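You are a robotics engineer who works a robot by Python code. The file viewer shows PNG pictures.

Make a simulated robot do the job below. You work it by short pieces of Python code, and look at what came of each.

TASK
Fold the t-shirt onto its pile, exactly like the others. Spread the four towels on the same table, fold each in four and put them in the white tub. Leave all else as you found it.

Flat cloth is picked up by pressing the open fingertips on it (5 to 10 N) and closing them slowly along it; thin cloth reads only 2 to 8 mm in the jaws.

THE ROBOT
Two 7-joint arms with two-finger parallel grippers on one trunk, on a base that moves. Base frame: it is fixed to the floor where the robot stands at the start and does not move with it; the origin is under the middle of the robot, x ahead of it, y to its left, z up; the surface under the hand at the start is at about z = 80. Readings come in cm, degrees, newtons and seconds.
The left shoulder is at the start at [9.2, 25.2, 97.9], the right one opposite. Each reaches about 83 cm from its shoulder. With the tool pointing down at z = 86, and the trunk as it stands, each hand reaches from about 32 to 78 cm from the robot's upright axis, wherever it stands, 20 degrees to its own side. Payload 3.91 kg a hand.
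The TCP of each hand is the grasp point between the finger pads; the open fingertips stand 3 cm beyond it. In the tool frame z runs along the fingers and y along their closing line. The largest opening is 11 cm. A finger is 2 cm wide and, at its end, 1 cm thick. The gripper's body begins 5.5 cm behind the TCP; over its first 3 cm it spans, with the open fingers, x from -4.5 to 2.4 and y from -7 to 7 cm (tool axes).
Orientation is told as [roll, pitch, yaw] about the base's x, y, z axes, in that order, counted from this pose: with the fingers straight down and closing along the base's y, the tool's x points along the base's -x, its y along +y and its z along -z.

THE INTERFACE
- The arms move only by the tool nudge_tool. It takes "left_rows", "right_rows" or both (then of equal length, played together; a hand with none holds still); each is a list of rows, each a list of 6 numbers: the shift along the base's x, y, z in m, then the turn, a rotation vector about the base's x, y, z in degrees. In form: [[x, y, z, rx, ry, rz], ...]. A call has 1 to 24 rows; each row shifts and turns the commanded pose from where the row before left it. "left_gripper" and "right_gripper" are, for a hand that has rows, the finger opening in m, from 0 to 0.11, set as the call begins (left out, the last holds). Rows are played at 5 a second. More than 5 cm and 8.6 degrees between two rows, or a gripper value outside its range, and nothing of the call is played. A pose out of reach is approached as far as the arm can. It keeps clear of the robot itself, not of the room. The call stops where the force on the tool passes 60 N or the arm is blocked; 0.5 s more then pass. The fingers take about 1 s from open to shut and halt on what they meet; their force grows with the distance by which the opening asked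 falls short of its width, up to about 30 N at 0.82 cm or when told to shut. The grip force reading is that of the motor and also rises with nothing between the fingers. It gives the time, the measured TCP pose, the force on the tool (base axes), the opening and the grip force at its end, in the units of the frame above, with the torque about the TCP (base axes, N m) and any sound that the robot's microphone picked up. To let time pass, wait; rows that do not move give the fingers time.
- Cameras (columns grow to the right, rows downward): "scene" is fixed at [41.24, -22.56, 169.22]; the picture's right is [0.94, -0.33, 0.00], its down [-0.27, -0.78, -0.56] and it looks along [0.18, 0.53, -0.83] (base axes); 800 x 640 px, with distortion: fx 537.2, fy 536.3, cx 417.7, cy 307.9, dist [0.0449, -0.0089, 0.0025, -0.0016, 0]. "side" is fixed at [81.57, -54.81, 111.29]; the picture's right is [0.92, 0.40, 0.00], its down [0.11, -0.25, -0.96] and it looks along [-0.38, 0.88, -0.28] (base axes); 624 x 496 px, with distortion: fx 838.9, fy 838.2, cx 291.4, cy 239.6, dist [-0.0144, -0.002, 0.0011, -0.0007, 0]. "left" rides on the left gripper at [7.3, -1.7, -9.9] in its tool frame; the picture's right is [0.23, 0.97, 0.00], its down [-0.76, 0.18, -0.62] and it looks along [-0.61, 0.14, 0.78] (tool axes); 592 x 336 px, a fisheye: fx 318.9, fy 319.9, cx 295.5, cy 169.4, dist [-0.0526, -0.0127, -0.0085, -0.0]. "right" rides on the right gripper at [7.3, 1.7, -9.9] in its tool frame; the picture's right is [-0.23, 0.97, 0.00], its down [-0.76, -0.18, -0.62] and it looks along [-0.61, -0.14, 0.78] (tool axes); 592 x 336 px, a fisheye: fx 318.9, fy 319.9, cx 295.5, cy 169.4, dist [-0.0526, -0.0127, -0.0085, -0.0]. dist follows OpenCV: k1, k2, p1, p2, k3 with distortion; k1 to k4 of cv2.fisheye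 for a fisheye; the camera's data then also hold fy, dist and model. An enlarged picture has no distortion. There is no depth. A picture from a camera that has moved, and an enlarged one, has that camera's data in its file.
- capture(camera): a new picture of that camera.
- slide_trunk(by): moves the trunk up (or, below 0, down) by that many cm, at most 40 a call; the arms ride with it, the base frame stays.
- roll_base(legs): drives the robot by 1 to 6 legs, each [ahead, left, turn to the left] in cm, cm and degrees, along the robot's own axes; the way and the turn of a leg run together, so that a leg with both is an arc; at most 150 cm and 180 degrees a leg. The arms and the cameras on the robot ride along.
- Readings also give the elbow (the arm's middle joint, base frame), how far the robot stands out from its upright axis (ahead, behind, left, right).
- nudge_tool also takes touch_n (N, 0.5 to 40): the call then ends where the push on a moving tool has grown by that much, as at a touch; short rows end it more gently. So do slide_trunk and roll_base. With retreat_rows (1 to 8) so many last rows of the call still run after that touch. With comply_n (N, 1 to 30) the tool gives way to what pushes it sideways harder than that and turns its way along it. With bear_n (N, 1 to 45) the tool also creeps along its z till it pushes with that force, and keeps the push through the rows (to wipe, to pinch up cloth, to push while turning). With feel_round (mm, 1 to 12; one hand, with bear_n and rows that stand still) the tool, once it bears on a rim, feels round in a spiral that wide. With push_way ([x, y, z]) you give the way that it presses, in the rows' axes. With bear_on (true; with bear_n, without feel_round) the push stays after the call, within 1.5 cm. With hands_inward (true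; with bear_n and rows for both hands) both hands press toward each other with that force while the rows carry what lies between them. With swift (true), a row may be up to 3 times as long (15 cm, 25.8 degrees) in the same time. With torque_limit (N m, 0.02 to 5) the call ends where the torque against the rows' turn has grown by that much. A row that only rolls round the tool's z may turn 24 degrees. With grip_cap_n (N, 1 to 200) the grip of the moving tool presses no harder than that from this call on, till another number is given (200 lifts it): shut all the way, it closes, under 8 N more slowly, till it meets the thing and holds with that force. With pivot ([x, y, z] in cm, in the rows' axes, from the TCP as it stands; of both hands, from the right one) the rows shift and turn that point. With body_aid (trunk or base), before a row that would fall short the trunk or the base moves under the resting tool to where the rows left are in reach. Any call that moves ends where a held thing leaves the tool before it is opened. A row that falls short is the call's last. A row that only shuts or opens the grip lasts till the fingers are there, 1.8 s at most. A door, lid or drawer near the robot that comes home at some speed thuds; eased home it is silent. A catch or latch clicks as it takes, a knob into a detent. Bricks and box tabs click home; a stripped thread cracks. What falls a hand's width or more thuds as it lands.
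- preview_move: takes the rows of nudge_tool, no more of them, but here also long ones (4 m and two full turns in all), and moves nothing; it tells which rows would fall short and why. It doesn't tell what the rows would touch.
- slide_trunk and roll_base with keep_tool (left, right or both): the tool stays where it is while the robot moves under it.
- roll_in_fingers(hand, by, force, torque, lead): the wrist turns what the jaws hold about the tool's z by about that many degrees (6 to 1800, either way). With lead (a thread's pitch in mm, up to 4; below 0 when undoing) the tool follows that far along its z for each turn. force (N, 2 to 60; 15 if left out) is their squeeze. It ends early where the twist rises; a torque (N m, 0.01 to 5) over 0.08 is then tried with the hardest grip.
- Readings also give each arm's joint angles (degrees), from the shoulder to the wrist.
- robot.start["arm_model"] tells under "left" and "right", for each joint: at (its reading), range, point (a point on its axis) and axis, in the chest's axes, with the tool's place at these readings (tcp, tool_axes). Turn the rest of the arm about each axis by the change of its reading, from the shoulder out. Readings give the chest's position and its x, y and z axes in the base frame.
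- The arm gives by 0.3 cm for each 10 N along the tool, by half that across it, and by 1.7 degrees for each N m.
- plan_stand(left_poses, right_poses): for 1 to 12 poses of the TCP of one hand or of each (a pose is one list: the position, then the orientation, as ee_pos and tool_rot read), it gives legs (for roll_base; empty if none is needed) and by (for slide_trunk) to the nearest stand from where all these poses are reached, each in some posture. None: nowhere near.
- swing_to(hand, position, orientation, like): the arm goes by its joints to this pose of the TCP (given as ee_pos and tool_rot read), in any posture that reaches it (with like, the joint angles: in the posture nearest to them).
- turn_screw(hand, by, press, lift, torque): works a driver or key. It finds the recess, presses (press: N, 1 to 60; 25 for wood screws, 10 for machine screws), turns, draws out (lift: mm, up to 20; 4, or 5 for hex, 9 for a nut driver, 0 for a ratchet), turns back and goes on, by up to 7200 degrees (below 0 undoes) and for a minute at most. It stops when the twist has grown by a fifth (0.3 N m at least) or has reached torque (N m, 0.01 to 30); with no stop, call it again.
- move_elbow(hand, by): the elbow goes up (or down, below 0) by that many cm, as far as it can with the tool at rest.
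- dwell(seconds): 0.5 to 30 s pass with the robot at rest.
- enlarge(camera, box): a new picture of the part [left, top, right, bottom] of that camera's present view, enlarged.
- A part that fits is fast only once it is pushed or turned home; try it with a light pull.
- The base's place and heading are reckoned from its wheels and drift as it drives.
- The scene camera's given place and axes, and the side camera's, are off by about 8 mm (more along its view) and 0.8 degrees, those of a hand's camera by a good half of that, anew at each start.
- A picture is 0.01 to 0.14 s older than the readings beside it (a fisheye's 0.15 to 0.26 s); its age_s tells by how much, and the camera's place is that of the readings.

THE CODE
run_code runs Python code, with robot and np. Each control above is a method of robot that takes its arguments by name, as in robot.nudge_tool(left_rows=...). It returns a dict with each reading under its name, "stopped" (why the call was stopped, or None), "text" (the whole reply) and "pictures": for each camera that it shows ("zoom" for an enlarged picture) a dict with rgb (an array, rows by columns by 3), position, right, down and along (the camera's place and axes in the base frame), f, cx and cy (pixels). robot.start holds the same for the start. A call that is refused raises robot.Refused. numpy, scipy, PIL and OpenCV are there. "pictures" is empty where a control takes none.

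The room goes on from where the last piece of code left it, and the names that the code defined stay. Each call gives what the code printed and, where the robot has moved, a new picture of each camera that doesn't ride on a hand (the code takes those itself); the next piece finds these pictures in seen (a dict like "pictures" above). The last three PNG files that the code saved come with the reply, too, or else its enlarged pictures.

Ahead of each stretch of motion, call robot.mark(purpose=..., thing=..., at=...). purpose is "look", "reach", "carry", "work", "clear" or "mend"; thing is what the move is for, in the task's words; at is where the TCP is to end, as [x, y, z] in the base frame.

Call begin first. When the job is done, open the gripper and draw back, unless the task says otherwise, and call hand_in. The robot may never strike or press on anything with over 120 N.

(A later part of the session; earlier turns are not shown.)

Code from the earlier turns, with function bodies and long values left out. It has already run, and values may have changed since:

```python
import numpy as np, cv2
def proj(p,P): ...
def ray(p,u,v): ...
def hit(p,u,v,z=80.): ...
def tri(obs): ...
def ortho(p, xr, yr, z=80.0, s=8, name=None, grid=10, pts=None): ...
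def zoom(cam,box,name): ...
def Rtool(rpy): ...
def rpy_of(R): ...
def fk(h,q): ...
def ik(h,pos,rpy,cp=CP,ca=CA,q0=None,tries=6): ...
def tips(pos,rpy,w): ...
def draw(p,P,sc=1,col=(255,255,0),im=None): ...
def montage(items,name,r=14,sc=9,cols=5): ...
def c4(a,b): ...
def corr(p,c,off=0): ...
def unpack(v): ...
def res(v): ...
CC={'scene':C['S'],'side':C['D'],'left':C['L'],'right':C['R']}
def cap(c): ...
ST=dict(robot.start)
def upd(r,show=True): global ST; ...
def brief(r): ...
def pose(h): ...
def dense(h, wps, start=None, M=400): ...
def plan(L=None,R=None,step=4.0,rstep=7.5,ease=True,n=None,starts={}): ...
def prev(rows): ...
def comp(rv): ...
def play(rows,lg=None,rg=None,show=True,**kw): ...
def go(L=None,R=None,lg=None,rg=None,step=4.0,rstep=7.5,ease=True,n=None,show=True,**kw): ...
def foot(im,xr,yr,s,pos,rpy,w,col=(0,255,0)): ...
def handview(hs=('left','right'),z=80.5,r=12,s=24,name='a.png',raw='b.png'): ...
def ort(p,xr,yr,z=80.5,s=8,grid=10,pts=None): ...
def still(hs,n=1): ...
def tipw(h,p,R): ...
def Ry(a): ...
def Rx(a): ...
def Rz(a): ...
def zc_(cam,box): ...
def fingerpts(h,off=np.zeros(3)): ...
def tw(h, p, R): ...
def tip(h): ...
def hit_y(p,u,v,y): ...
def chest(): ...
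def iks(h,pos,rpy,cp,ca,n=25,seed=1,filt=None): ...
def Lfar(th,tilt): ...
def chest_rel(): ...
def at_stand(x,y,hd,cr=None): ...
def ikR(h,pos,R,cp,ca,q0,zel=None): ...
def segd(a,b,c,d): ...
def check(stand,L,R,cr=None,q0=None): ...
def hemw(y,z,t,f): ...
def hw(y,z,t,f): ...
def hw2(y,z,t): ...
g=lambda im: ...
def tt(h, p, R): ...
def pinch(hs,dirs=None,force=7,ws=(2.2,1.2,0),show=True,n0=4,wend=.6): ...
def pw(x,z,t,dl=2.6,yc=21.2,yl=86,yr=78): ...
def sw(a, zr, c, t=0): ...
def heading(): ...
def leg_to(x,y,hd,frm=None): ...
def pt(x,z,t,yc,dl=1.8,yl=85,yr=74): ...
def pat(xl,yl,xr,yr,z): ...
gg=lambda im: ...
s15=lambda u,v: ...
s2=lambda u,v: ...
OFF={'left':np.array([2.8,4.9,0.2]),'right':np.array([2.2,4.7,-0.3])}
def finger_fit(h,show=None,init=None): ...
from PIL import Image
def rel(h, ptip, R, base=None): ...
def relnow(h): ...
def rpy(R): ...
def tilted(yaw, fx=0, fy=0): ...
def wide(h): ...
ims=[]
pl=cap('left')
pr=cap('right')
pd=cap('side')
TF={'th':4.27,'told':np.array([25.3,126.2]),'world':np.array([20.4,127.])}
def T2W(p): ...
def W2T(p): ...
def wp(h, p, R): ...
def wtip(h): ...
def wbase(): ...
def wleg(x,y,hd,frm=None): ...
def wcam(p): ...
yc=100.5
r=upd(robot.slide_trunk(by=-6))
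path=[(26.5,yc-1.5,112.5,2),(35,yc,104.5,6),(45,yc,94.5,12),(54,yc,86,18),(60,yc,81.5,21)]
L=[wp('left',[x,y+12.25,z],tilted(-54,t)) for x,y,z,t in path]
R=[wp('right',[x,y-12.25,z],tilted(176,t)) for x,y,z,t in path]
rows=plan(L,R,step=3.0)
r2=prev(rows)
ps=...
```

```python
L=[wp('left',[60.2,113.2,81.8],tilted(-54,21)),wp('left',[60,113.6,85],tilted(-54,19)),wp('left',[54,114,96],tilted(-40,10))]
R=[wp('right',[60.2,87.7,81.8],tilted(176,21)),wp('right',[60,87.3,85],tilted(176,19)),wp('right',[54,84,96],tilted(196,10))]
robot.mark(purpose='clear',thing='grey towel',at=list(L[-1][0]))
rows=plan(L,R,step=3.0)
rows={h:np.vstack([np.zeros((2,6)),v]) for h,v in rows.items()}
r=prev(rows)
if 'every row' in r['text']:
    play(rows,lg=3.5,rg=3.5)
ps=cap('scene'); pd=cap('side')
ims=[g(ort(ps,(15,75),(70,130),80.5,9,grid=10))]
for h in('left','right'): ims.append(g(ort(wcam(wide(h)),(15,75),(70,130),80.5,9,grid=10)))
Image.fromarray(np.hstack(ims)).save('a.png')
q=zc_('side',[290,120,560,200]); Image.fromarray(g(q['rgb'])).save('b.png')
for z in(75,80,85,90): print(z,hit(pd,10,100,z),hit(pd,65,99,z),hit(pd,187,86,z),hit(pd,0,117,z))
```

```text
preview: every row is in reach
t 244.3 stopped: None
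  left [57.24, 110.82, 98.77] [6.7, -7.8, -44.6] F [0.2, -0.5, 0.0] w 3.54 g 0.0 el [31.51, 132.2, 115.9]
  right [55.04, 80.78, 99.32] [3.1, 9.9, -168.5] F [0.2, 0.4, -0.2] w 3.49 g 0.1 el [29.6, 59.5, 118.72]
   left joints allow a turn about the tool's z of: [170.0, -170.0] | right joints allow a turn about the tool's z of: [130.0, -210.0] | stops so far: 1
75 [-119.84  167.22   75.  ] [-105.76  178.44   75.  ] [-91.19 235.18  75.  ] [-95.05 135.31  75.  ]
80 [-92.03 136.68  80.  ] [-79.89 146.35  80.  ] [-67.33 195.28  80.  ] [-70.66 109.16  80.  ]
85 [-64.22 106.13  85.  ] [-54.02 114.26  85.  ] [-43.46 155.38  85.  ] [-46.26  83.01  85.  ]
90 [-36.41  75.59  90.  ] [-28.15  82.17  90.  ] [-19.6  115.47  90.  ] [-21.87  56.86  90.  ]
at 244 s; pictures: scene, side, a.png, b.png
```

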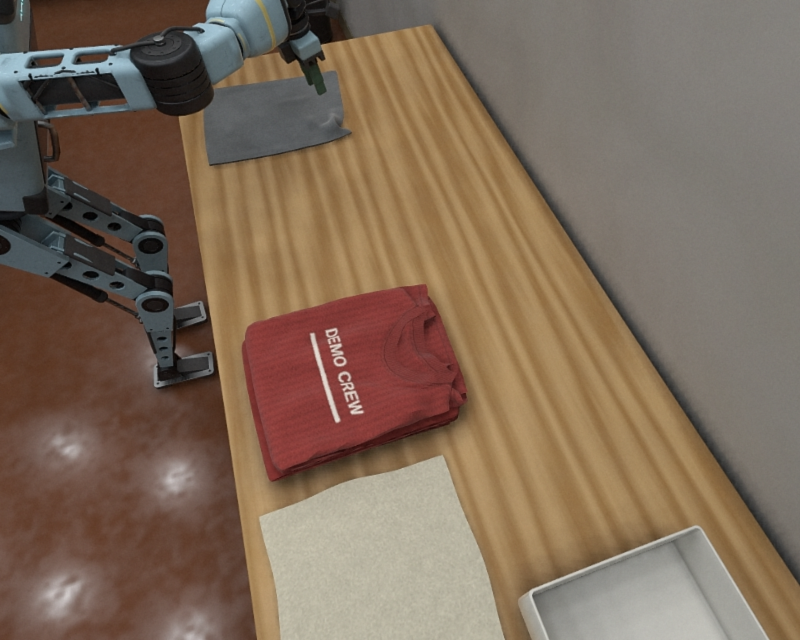

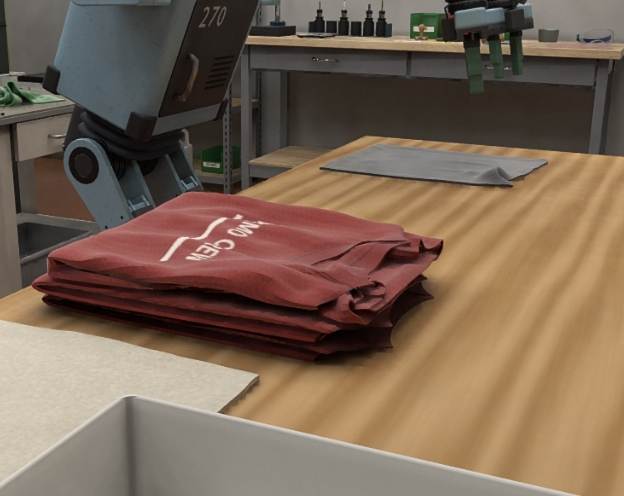

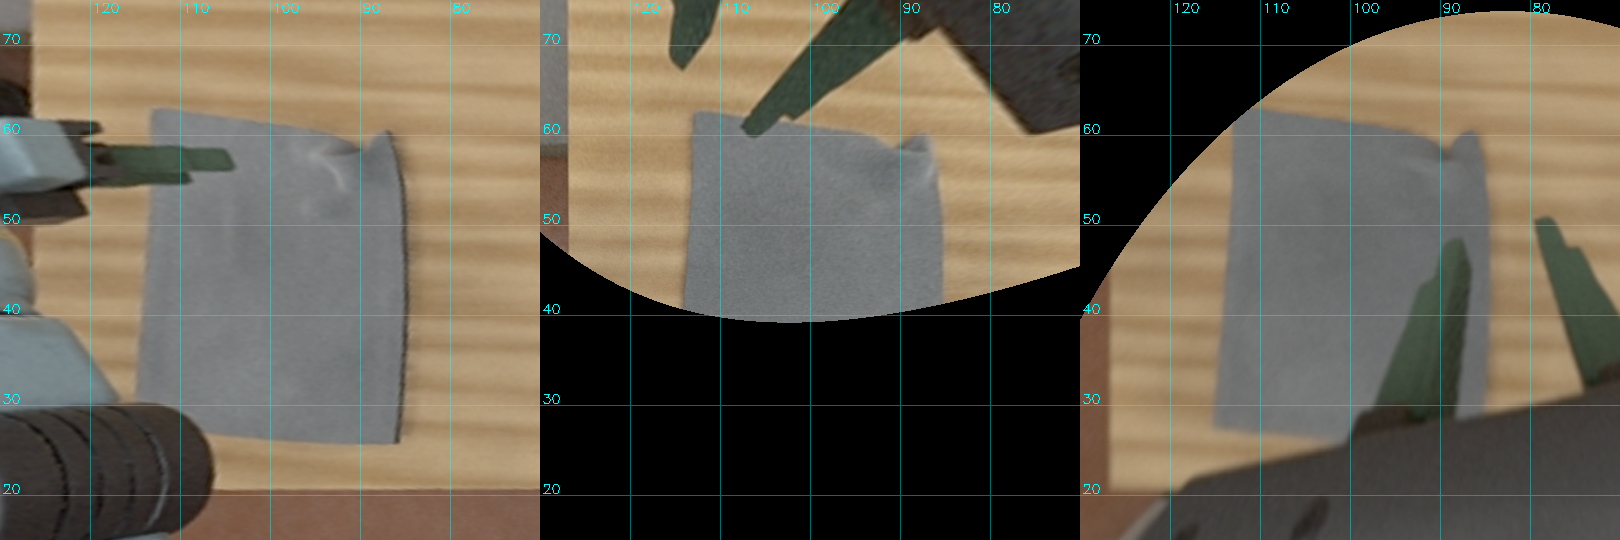

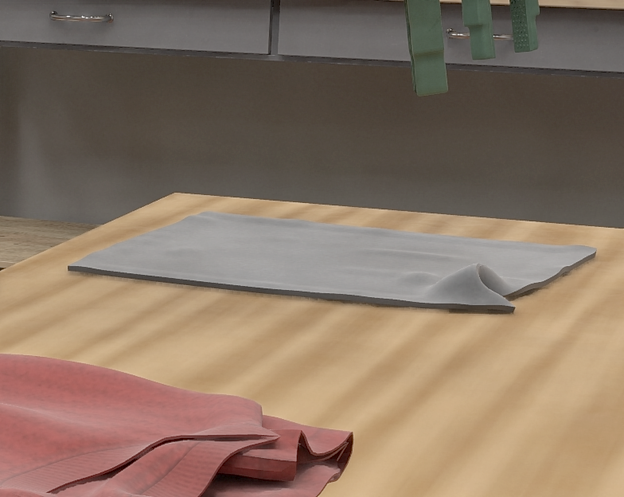

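```python
Rr=tilted(180,13)
R=[wp('right',[57.6,89.8,87],Rr),wp('right',[57.8,90.3,81.3],Rr)]
rows=plan(None,R,step=3.0); r=prev(rows)
if 'every row' in r['text']:
    robot.mark(purpose='work',thing='grey towel',at=list(R[-1][0]))
    play(rows,rg=6.5,show=False)
    r=play(still(['right'],3),bear_n=4); print(wtip('right'))
    d=Rz(-TF['th'])@np.array([0,-1.,0])
    for w in(8.,9.5):
        play({'right':np.array([np.r_[d*.0075,0,0,0]])},rg=w,bear_n=4,show=False)
    brief(ST); 
    q=zc_('side',[420,130,560,200]); Image.fromarray(g(q['rgb'])).save('b.png')
    Image.fromarray(g(cap('right')['rgb'])).save('a.png')
```

```text
preview: every row is in reach
t 246.9 stopped: None
  left [57.27, 110.82, 98.74] [6.7, -7.8, -44.7] F [0.0, -0.3, 0.1] w 3.54 g 0.0 el [31.51, 132.2, 115.9]
  right [59.37, 86.91, 84.07] [0.0, 12.9, 176.1] F [-0.2, 0.2, 0.3] w 6.48 g 0.0 el [30.1, 70.79, 109.99]
   right joints allow a turn about the tool's z of: [130.0, -210.0] | stops so far: 1
[57.97 90.36 80.85]
t 248.5 stopped: None
  left [57.25, 110.84, 98.74] [6.7, -7.8, -44.7] F [0.1, -0.4, 0.1] w 3.54 g 0.1 el [31.51, 132.2, 115.9]
  right [59.23, 85.46, 83.84] [-0.1, 13.0, 176.1] F [-0.1, 1.0, 3.0] w 9.45 g 0.2 el [30.1, 69.12, 110.0]
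   right joints allow a turn about the tool's z of: [130.0, -220.0] | stops so far: 1
at 249 s; pictures: scene, side, b.png, a.png
```

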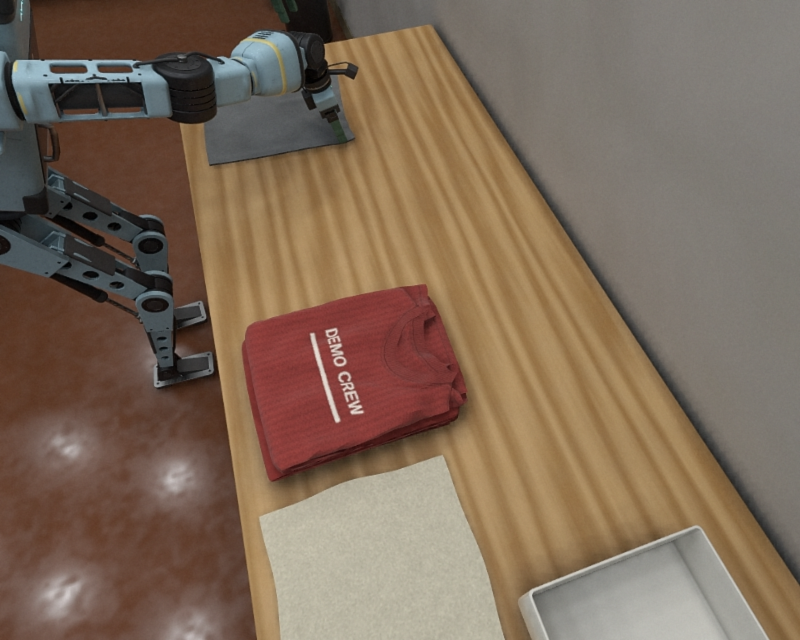

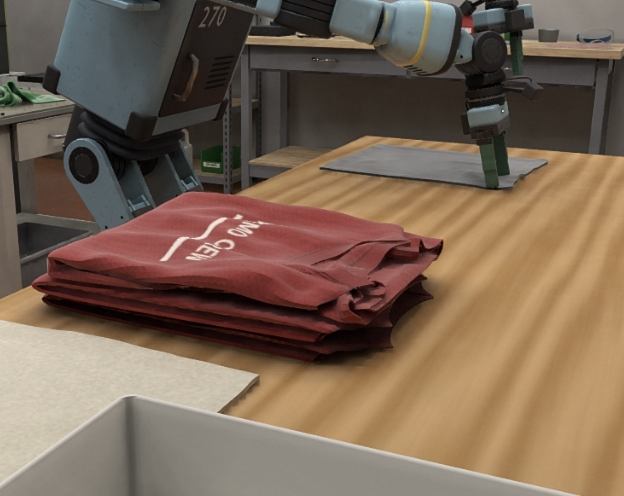

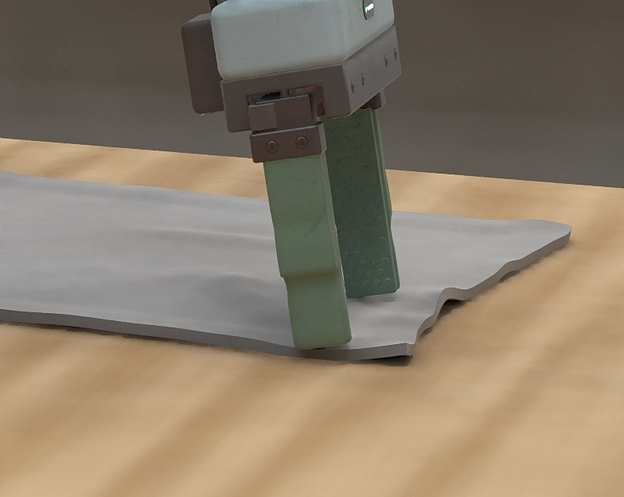

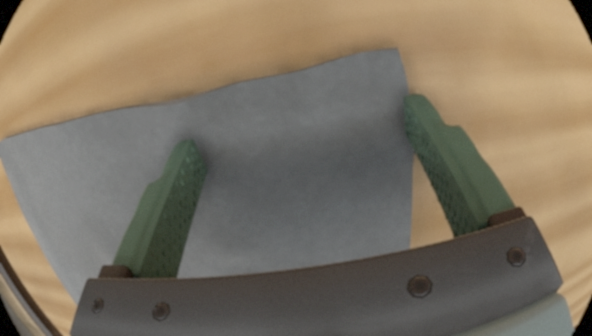

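```python
pL,RL=relnow('left'); pR,RR=relnow('right'); print(pL,rpy(RL),pR,rpy(RR))
L=[rel('left',pL+[0,0,.5],RL),rel('left',[57,20,101],tilted(-30,10)),rel('left',[50,20,105],tilted(-20,10)),rel('left',[44,19,107],tilted(-10,10))]
R=[rel('right',pR+[0,0,5],RR),rel('right',[60,-12,96],tilted(225,10)),rel('right',[51,-17,104],tilted(290,10)),rel('right',[44,-19,107],tilted(350,10))]
rows=plan(L,R,step=4.0,rstep=8.2); print(len(rows['left'])); r=prev(rows)
if 'every row' in r['text']:
    robot.mark(purpose='clear',thing='grey towel',at=list(R[-1][0]))
    play(rows,lg=4,rg=4)
print(ST['left_joint angles'],ST['right_joint angles'],ST['stands out'])
ps=cap('scene'); Image.fromarray(g(ort(ps,(15,75),(70,130),80.5,9,grid=10))).save('a.png')
```

```text
[62.84 19.86 95.79] [  6.7  -7.8 -41.2] [66.5  -5.35 80.92] [ -0.1  13.  179.6]
24
preview: every row is in reach
t 253.8 stopped: None
  left [38.47, 111.1, 109.75] [1.8, -9.8, -13.5] F [-0.1, -0.7, 0.0] w 4.05 g 0.1 el [26.8, 140.02, 120.8]
  right [36.17, 73.09, 110.13] [2.0, -10.1, -13.7] F [0.0, 0.3, 0.3] w 4.01 g 0.0 el [20.39, 45.41, 123.99]
   left joints allow a turn about the tool's z of: [230.0, -110.0] | right joints allow a turn about the tool's z of: [270.0, -70.0] | stops so far: 1
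[118.0, 46.6, -76.1, 120.5, 92.7, -100.8, 64.0] [126.7, 46.9, -85.8, 120.4, -84.1, 94.5, -96.1] [47.0, 28.0, 54.0, 54.0]
at 254 s; pictures: scene, side, a.png
```

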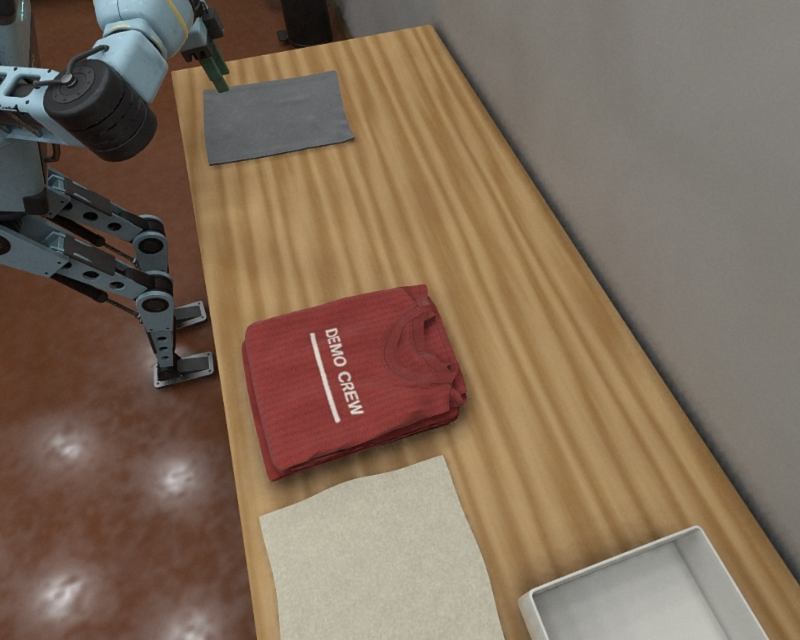

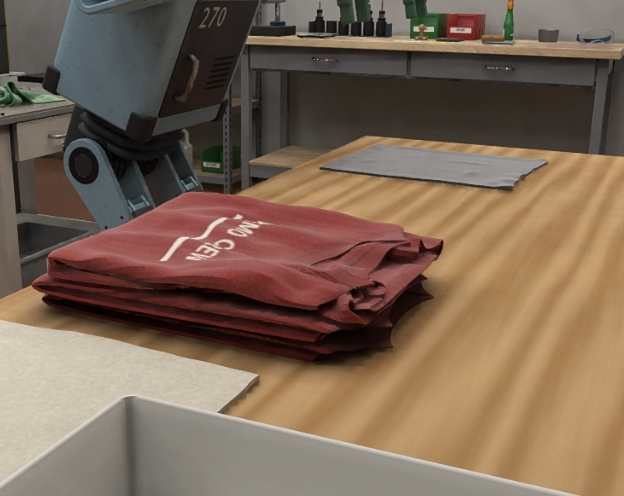

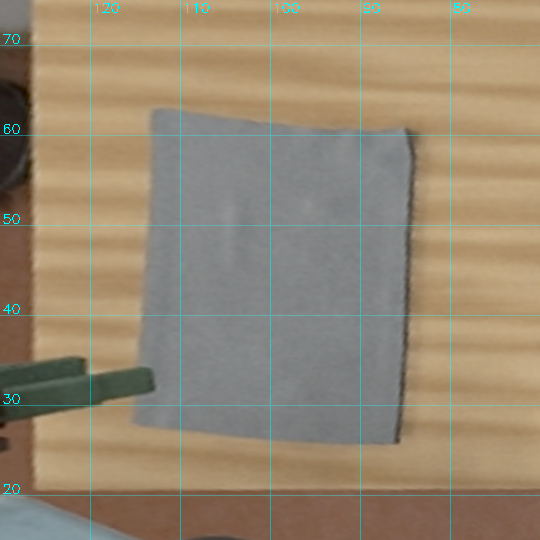

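```python
robot.mark(purpose='reach',thing='green towel',at=list(W2T([-80,137,95])))
r=upd(robot.roll_base(legs=[wleg(-25,105,160)]))
print(wbase())
PW={h:wcam(wide(h)) for h in('left','right')}
Image.fromarray(np.hstack([g(PW[h]['rgb']) for h in PW])).save('a.png')
PC={h:wcam(cap(h)) for h in('left','right')}
Image.fromarray(np.hstack([g(PC[h]['rgb']) for h in PC])).save('b.png')
```

```text
t 260.8 stopped: None
  left [-68.79, 106.49, 109.76] [1.8, -9.8, 146.8] F [0.4, 0.2, 0.3] w 4.05 g 0.1 el [-67.59, 75.4, 120.8]
  right [-53.78, 141.45, 110.2] [2.0, -10.1, 146.5] F [-0.3, -0.1, -0.1] w 4.01 g 0.2 el [-29.71, 162.19, 123.98]
   stops so far: 1 | cut short: leg 1
[-24.61 104.23 161.27]
at 261 s; pictures: scene, side, a.png, b.png
```

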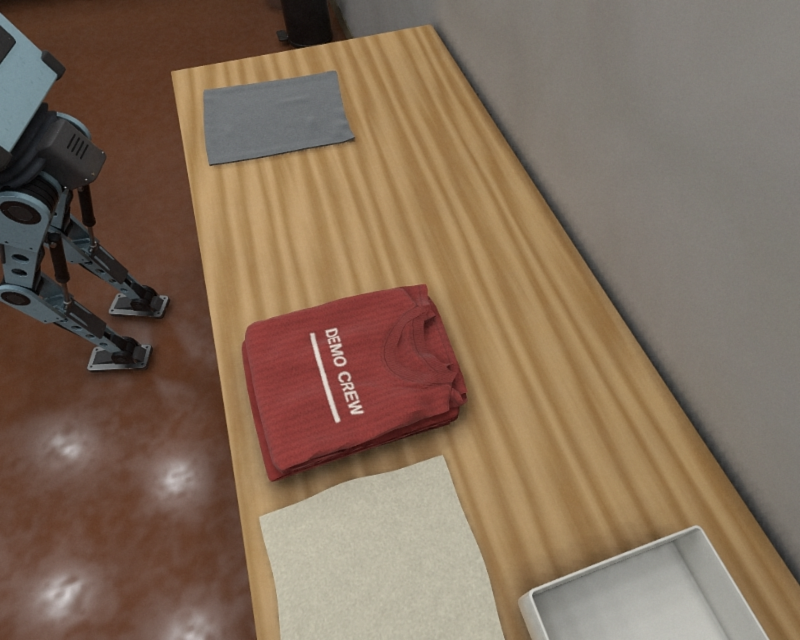

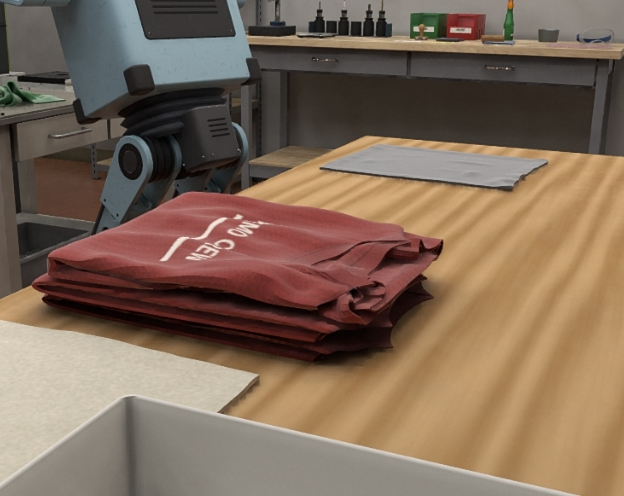

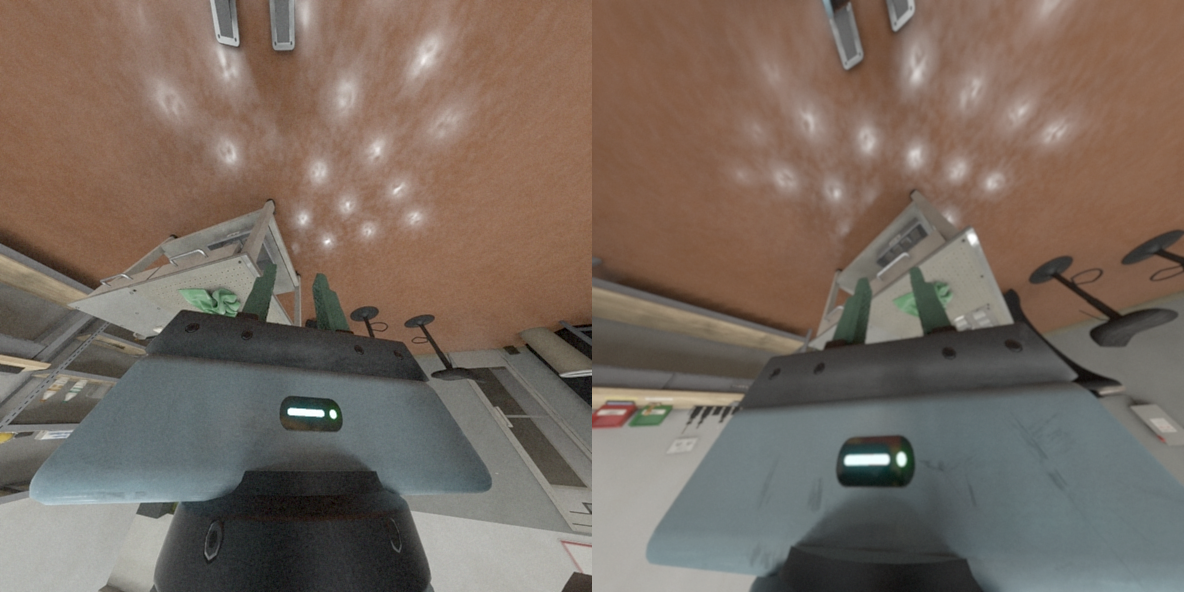

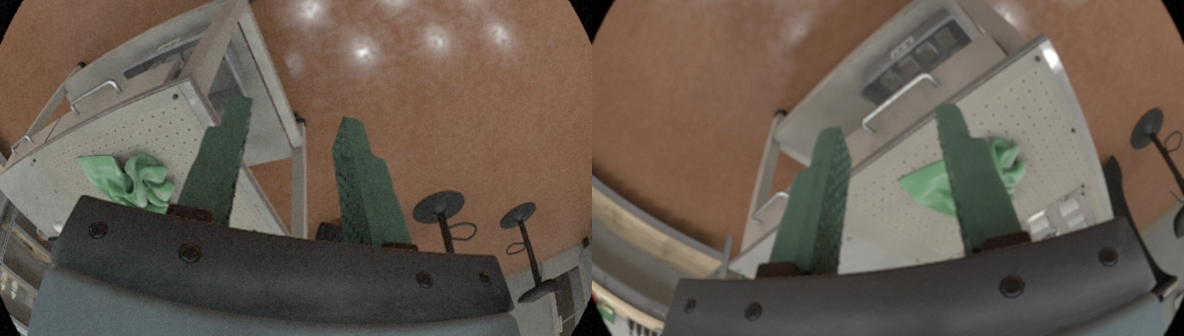

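```python
pd=cap('side')
print(tri([(PC['left'],78,156),(PC['right'],305,179)]), tri([(PC['left'],78,156),(PC['right'],305,179),(pd,65,99)]))
print(tri([(PC['left'],176,97),(PC['right'],446,58)]), tri([(PC['left'],34,160),(PC['right'],256,236)]))
X,_=tri([(PC['left'],78,156),(PC['right'],305,179)]); zg=X[2]
ims=[]
for h,box in(('left',[60,120,200,230]),('right',[290,110,450,230])):
    q=wcam(zc_(h,box)); ims.append(g(q['rgb'][::-1,::-1]))
Image.fromarray(np.hstack(ims)).save('a.png')
ims=[g(ort(PC[h],(-125,-45),(95,200),zg,7,grid=10)) for h in PC]
Image.fromarray(np.hstack(ims)).save('b.png')
```

```text
(array([-90.35, 158.34,  77.18]), [0.5974057484086852, 0.5975399165113495]) (array([-89.62, 157.76,  77.98]), [0.7950244777243657, 0.5930794225695529, 0.45757090197817724])
(array([-84.75, 124.37,  78.15]), [0.2172919903522515, 0.21733323716424816]) (array([-82.59, 163.94,  87.28]), [3.359183188188334, 3.3594166896348567])
at 261 s; pictures: a.png, b.png
```

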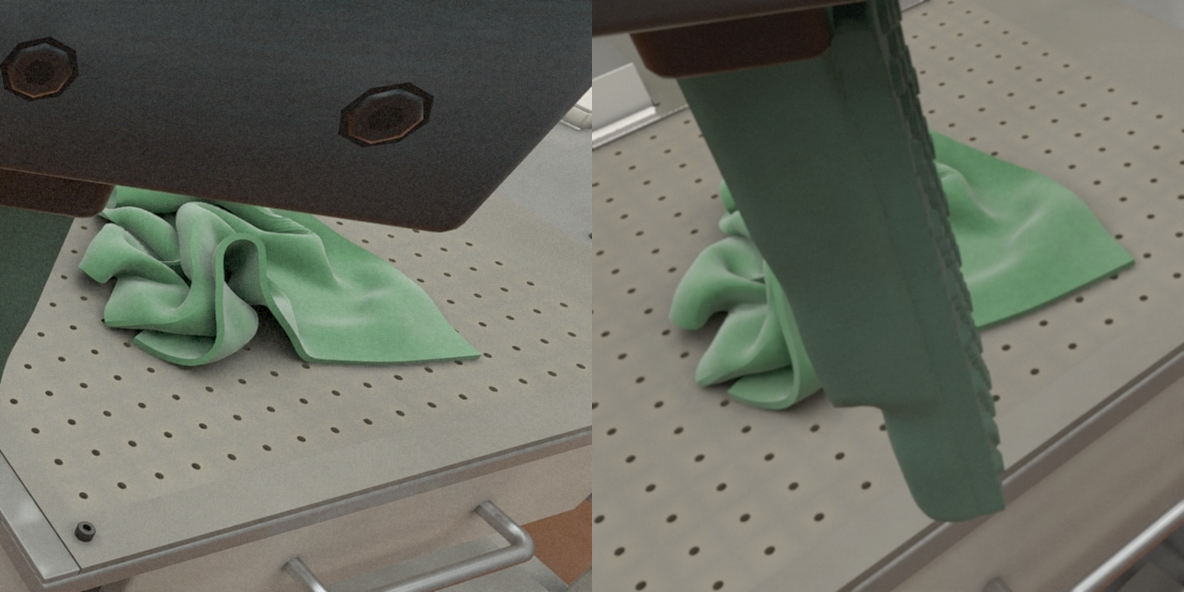

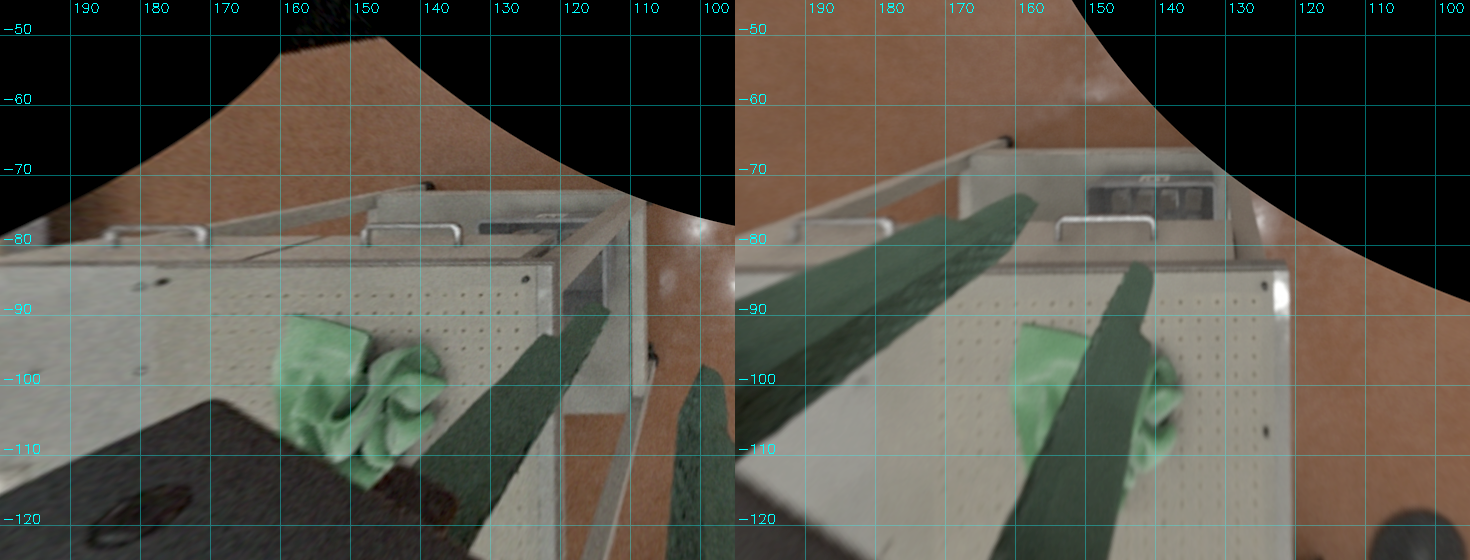

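```python
ims=[]
for cam,box in [('left',[490,236,592,336]),('left',[400,200,520,320]),('left',[0,170,110,280]),('right',[0,170,110,280]),('right',[482,120,592,230]),('right',[482,226,592,336])]:
    q=robot.enlarge(camera=cam,box=box)['pictures']['zoom']; ims.append(cv2.resize(g(q['rgb'][::-1,::-1]),(520,520)))
Image.fromarray(np.vstack([np.hstack(ims[:3]),np.hstack(ims[3:])])).save('a.png')
ims=[]
for cam,box in [('left',[0,226,110,336]),('right',[0,226,110,336]),('left',[500,150,592,336])]:
    q=robot.enlarge(camera=cam,box=box)['pictures']['zoom']; ims.append(cv2.resize(g(q['rgb'][::-1,::-1]),(520,520)))
Image.fromarray(np.hstack(ims)).save('b.png')
```

```text
at 261 s; pictures: a.png, b.png
```

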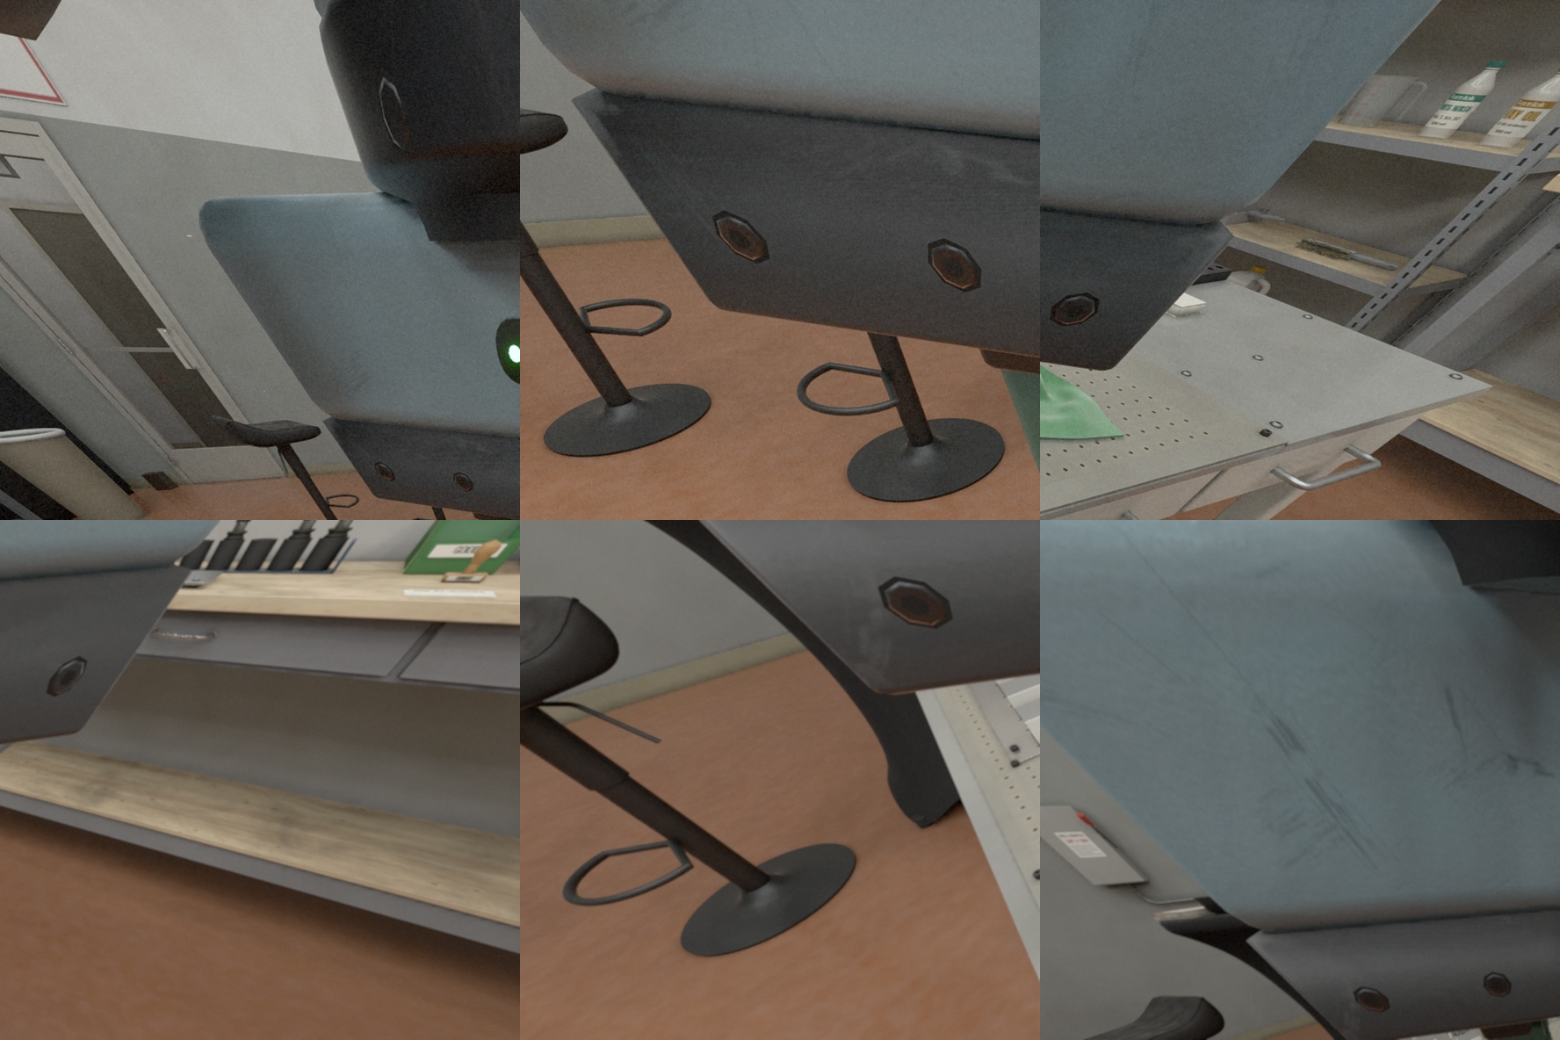

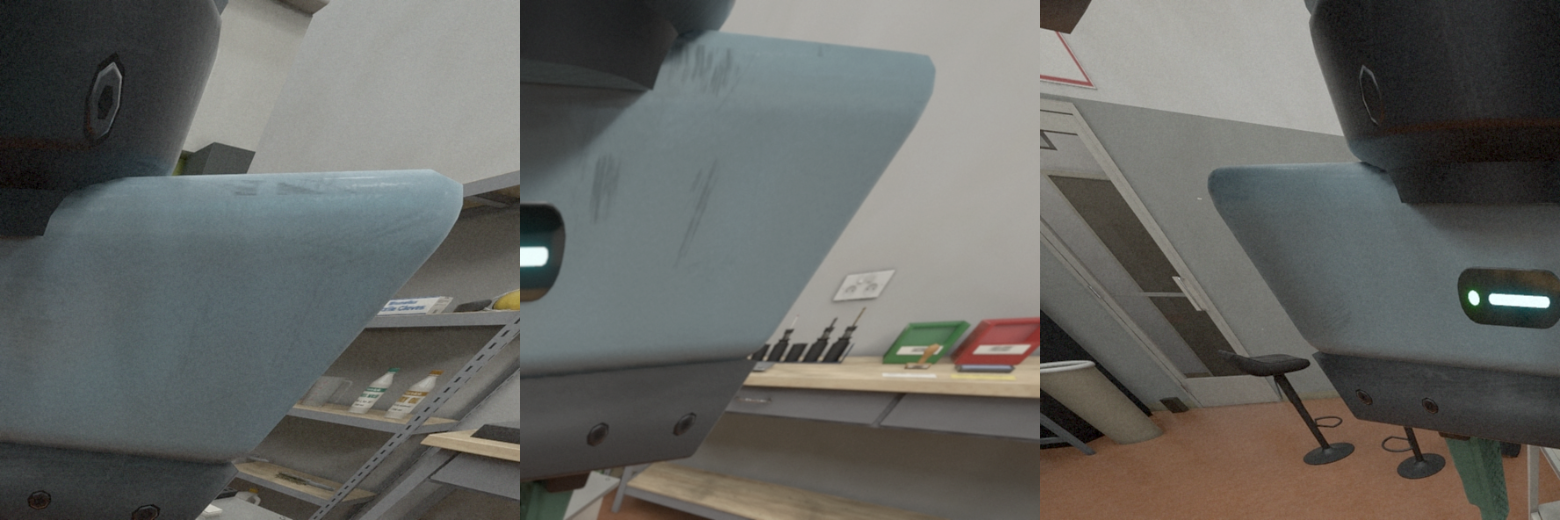

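```python
r=upd(robot.roll_base(legs=[wleg(-48,149,180)]))
print(wbase())
PC0=PC
PC={h:wcam(cap(h)) for h in('left','right')}
def look_at(h,P,rad):
    # enlarged, calibrated picture of a world point from a hand camera
    p=wcam(cap(h)) if h in('left','right') else cap(h)
    u,v,ok=proj(p,np.array(P,float)); rr=rad*p['f']/np.linalg.norm(np.array(P)-p['position'])
    H,W=p['rgb'].shape[:2]; ry=min(rr,v,H-v) if 0<v<H else rr; rx=min(rr,u,W-u) if 0<u<W else rr
    box=[int(max(0,u-max(rx,8))),int(max(0,v-max(ry,8))),int(min(W,u+max(rx,8))),int(min(H,v+max(ry,8)))]
    q=zc_(h,box); return wcam(q) if h in('left','right') else q
Q={h:look_at(h,[-100,148,79],17) for h in('left','right')}
Image.fromarray(np.hstack([g(Q[h]['rgb'][::-1,::-1]) for h in Q])).save('a.png')
Image.fromarray(np.hstack([g(ort(Q[h],(-118,-82),(130,166),77.8,18,grid=2)) for h in Q])).save('b.png')
```

```text
t 265.1 stopped: None
  left [-85.79, 139.15, 109.74] [1.8, -9.8, 165.1] F [0.5, 0.3, 0.3] w 4.05 g 0.0 el [-74.89, 109.98, 120.82]
  right [-82.53, 177.03, 110.21] [2.0, -10.1, 164.8] F [-0.3, 0.0, 0.3] w 4.01 g 0.1 el [-66.11, 204.4, 124.0]
   stops so far: 1
[-47.72 150.38 179.67]
at 265 s; pictures: scene, side, a.png, b.png
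```

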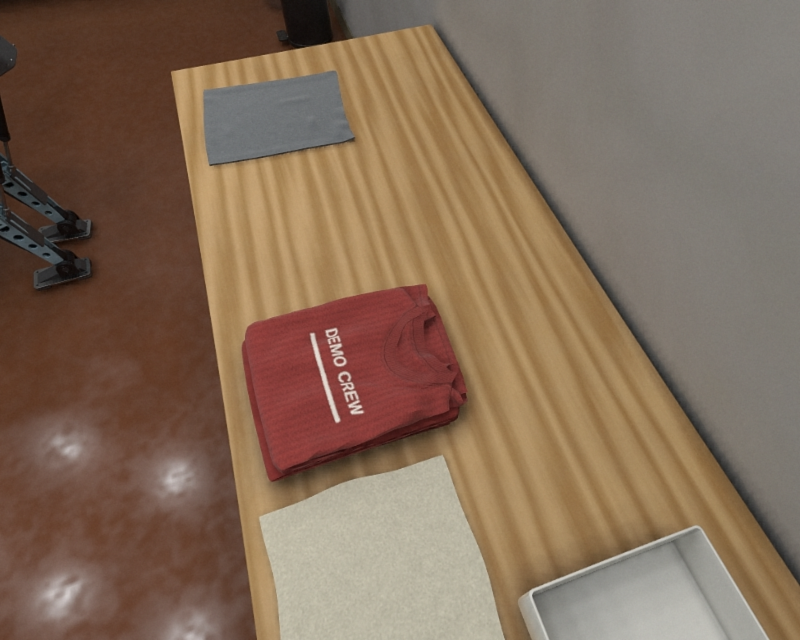

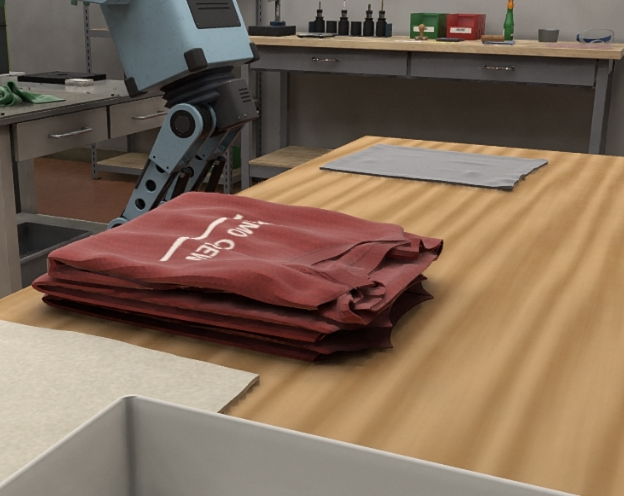

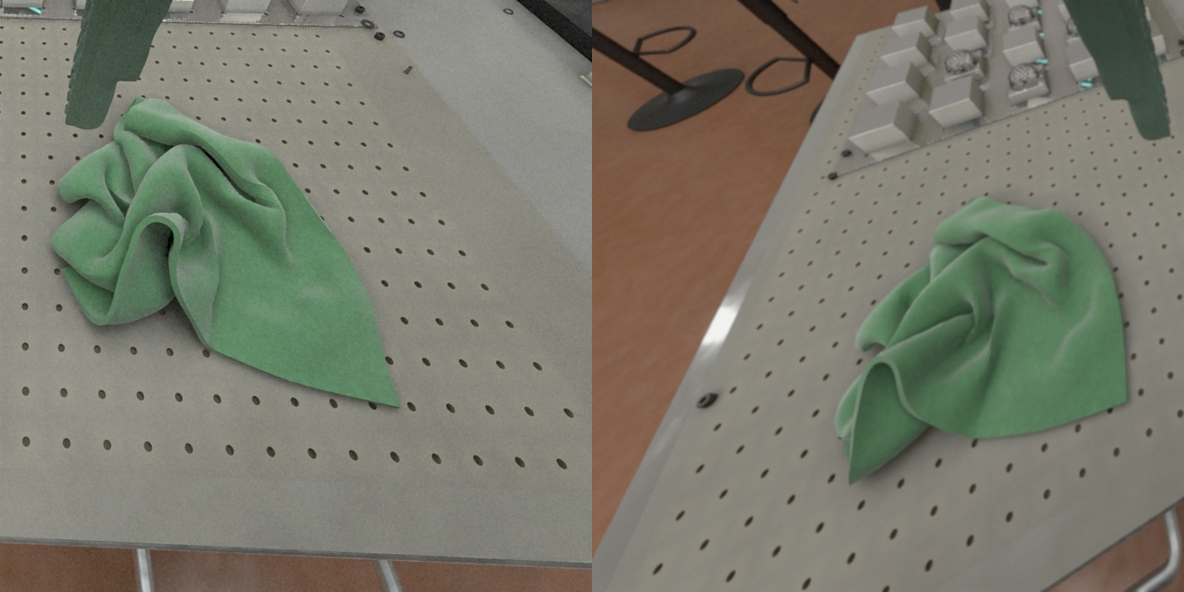

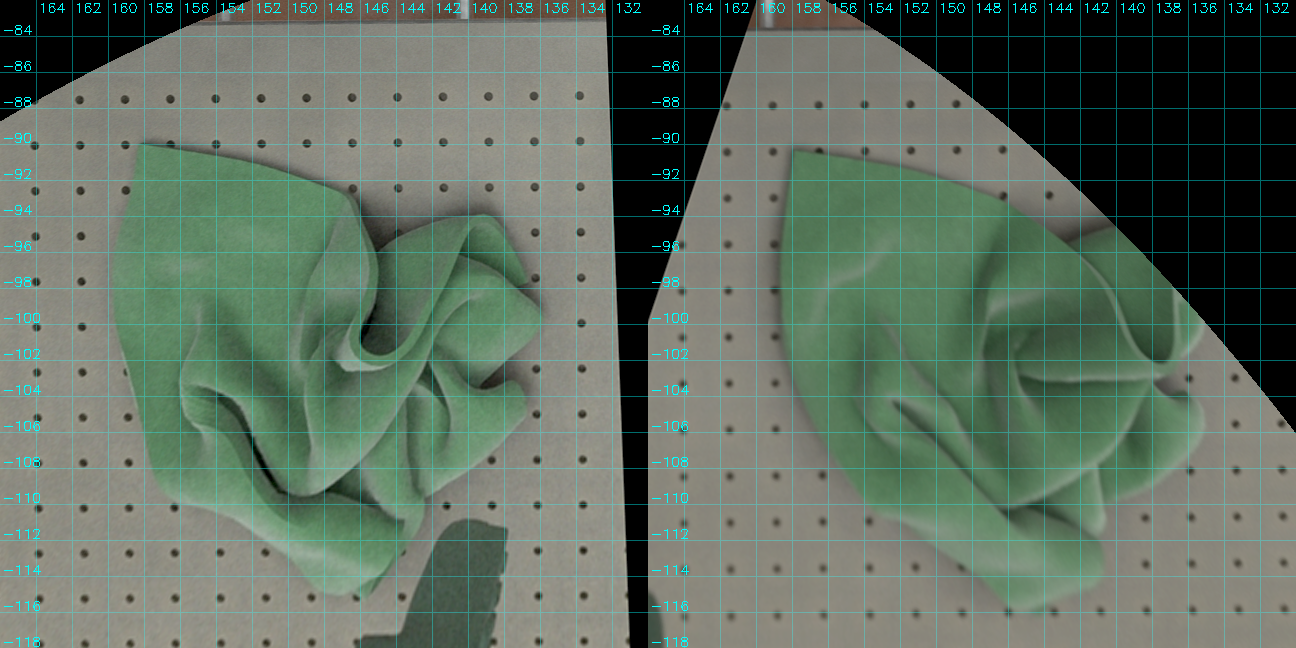

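```python
Q2={h:look_at(h,[-97,140,79],7) for h in('left','right')}
Image.fromarray(np.hstack([g(Q2[h]['rgb'][::-1,::-1]) for h in Q2])).save('a.png')
# plate height from hole pitch
def holes(q,xr,yr,z,s=18):
    im=ort(q,xr,yr,z,s,grid=1000).astype(float); gr=im.mean(2); bg=cv2.GaussianBlur(gr,(0,0),8)
    m=((gr<.62*bg)&(bg>60)&(im[...,1]<im[...,0]*1.15)).astype(np.uint8); n,l,st,c=cv2.connectedComponentsWithStats(m)
    return np.array([[xr[1]-c[i][1]/s,yr[1]-c[i][0]/s] for i in range(1,n) if 25<st[i,4]<130 and st[i,2]<14 and st[i,3]<14])
for h in Q:
    Hs=holes(Q[h],(-118,-82),(130,166),77.8); d=np.linalg.norm(Hs[:,None]-Hs[None],axis=2); dd=d[(d>2.2)&(d<2.8)]
    cz=Q[h]['position'][2]; print(h,len(Hs),dd.mean(),'z',cz-(cz-77.8)*2.5/dd.mean())
F=lambda u,v:(591-u,591-v)
print('A',tri([(Q['left'],*F(399,406)),(Q['right'],*F(1127-592,401))]))
print('loop',tri([(Q['left'],*F(160,214)),(Q['right'],*F(880-592,359))]))
print('foot',tri([(Q['left'],*F(102,323)),(Q['right'],*F(851-592,482))]))
```

```text
left 96 2.5219402493226406 z 78.14959715532244
right 43 2.565610656412201 z 78.82131040215396
A (array([-90.08, 158.03,  78.21]), [0.15481794766899157, 0.15480314466471132])
loop (array([-98.81, 142.98,  84.98]), [0.015625836536807634, 0.016170746651323124])
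foot (array([-93.64, 139.06,  79.74]), [0.20806586717178152, 0.2081279184983688])
at 265 s; pictures: a.png
```

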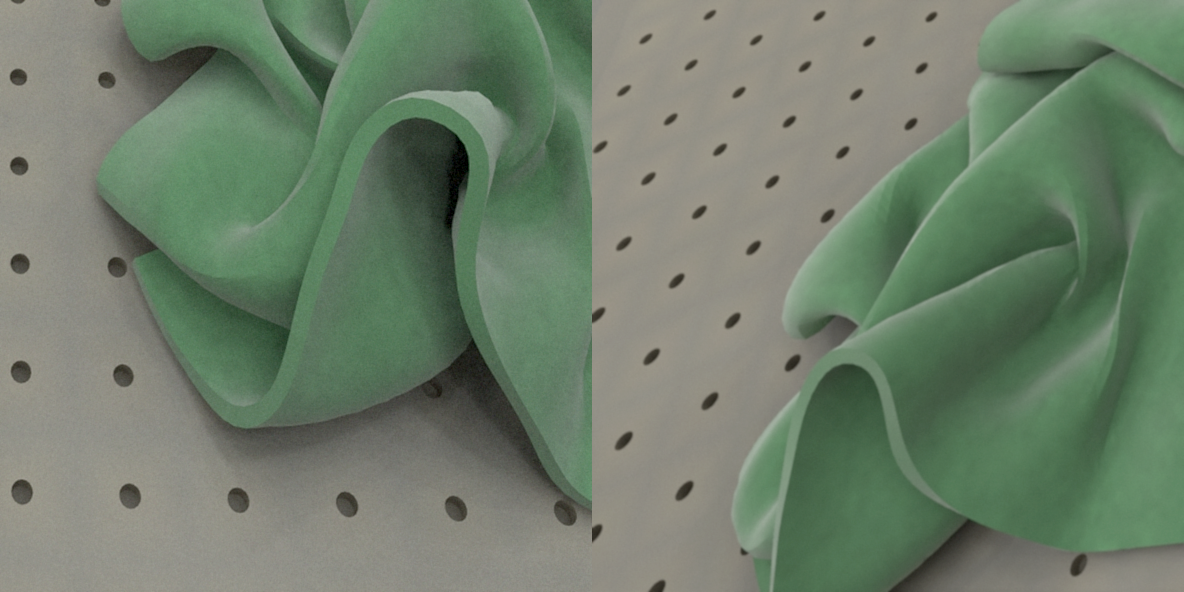

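```python
def wtilt(yaw,ang=0,toward=(1,0)):
    # world rotation: yaw, fingers leaning by ang toward a horizontal direction
    t=np.array(toward,float); t/=np.linalg.norm(t); return tilted(yaw,ang*t[0],ang*t[1])
def yaw_for(d,near):
    # yaw whose closing line runs along d, nearest to 'near'
    y=np.degrees(np.arctan2(-d[0],d[1])); return y+180*np.round((near-y)/180)
def wfoot(im,xr,yr,s,h,col=(0,255,0),dz=None):
    p,R=pose(h); w=ST[h+'_grip_width']
    for sg in(-1,1):
        P=np.array([T2W(p+R@np.array([x,sg*y,3])) for x,y in((-1,w/2),(1,w/2),(1,w/2+1),(-1,w/2+1))])
        cv2.polylines(im,[np.round(np.c_[(yr[1]-P[:,1])*s,(xr[1]-P[:,0])*s]).astype(np.int32)],True,col,1)
def wview(hs=('left','right'),z=80.5,r=10,s=28,name='a.png',raw='b.png',cen=None):
    ims=[];raws=[];P={}
    for h in hs:
        p=wcam(cap(h)); P[h]=p; c=np.round((wtip(h) if cen is None else np.array(cen[h]))[:2]/2)*2; xr=(c[0]-r,c[0]+r); yr=(c[1]-r,c[1]+r)
        im=np.ascontiguousarray(g(ort(p,xr,yr,z,s,grid=2))); wfoot(im,xr,yr,s,h,(255,0,0)); ims.append(im); raws.append(g(p['rgb'][::-1,::-1]))
    Image.fromarray(np.hstack(ims)).save(name)
    if raw: Image.fromarray(np.hstack(raws)).save(raw)
    return P
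A=np.array([-90.1,158.1]); bA=np.array([-.785,-.62])
yR=yaw_for(bA,130); print(yR)
RA=wtilt(yR,0)
cA=A+3.4*bA
R=[wp('right',[cA[0]+1,cA[1]+2,93],wtilt(yR+8,2,(-1,0))),wp('right',[*cA,83.5],RA)]
L=[wp('left',[-92,131,100],wtilt(195,5,(-1,0))),wp('left',[-92,131,94],wtilt(210,0,(-1,0)))]
rows=plan(L,R,step=3.5); r=prev(rows)
if 'every row' in r['text']:
    robot.mark(purpose='reach',thing='green towel',at=list(wp('right',[*cA,78.8],RA)[0]))
    play(rows,lg=3.4,rg=3.4)
    P=wview(z=78.6,cen={'left':[-96,140],'right':[-92,156]})
```

```text
128.30199383000868
preview: every row is in reach
t 267.5 stopped: None
  left [-86.56, 138.59, 96.8] [-0.1, 0.0, -154.2] F [0.0, 0.1, 0.1] w 3.43 g 0.0 el [-74.9, 110.0, 114.51]
  right [-85.48, 163.52, 86.72] [0.0, -0.1, 124.1] F [0.0, -0.3, 0.7] w 3.42 g 0.0 el [-74.9, 191.7, 112.31]
   left joints allow a turn about the tool's z of: [270.0, -70.0] | right joints allow a turn about the tool's z of: [240.0, -120.0] | stops so far: 1
at 268 s; pictures: scene, side, a.png, b.png
```

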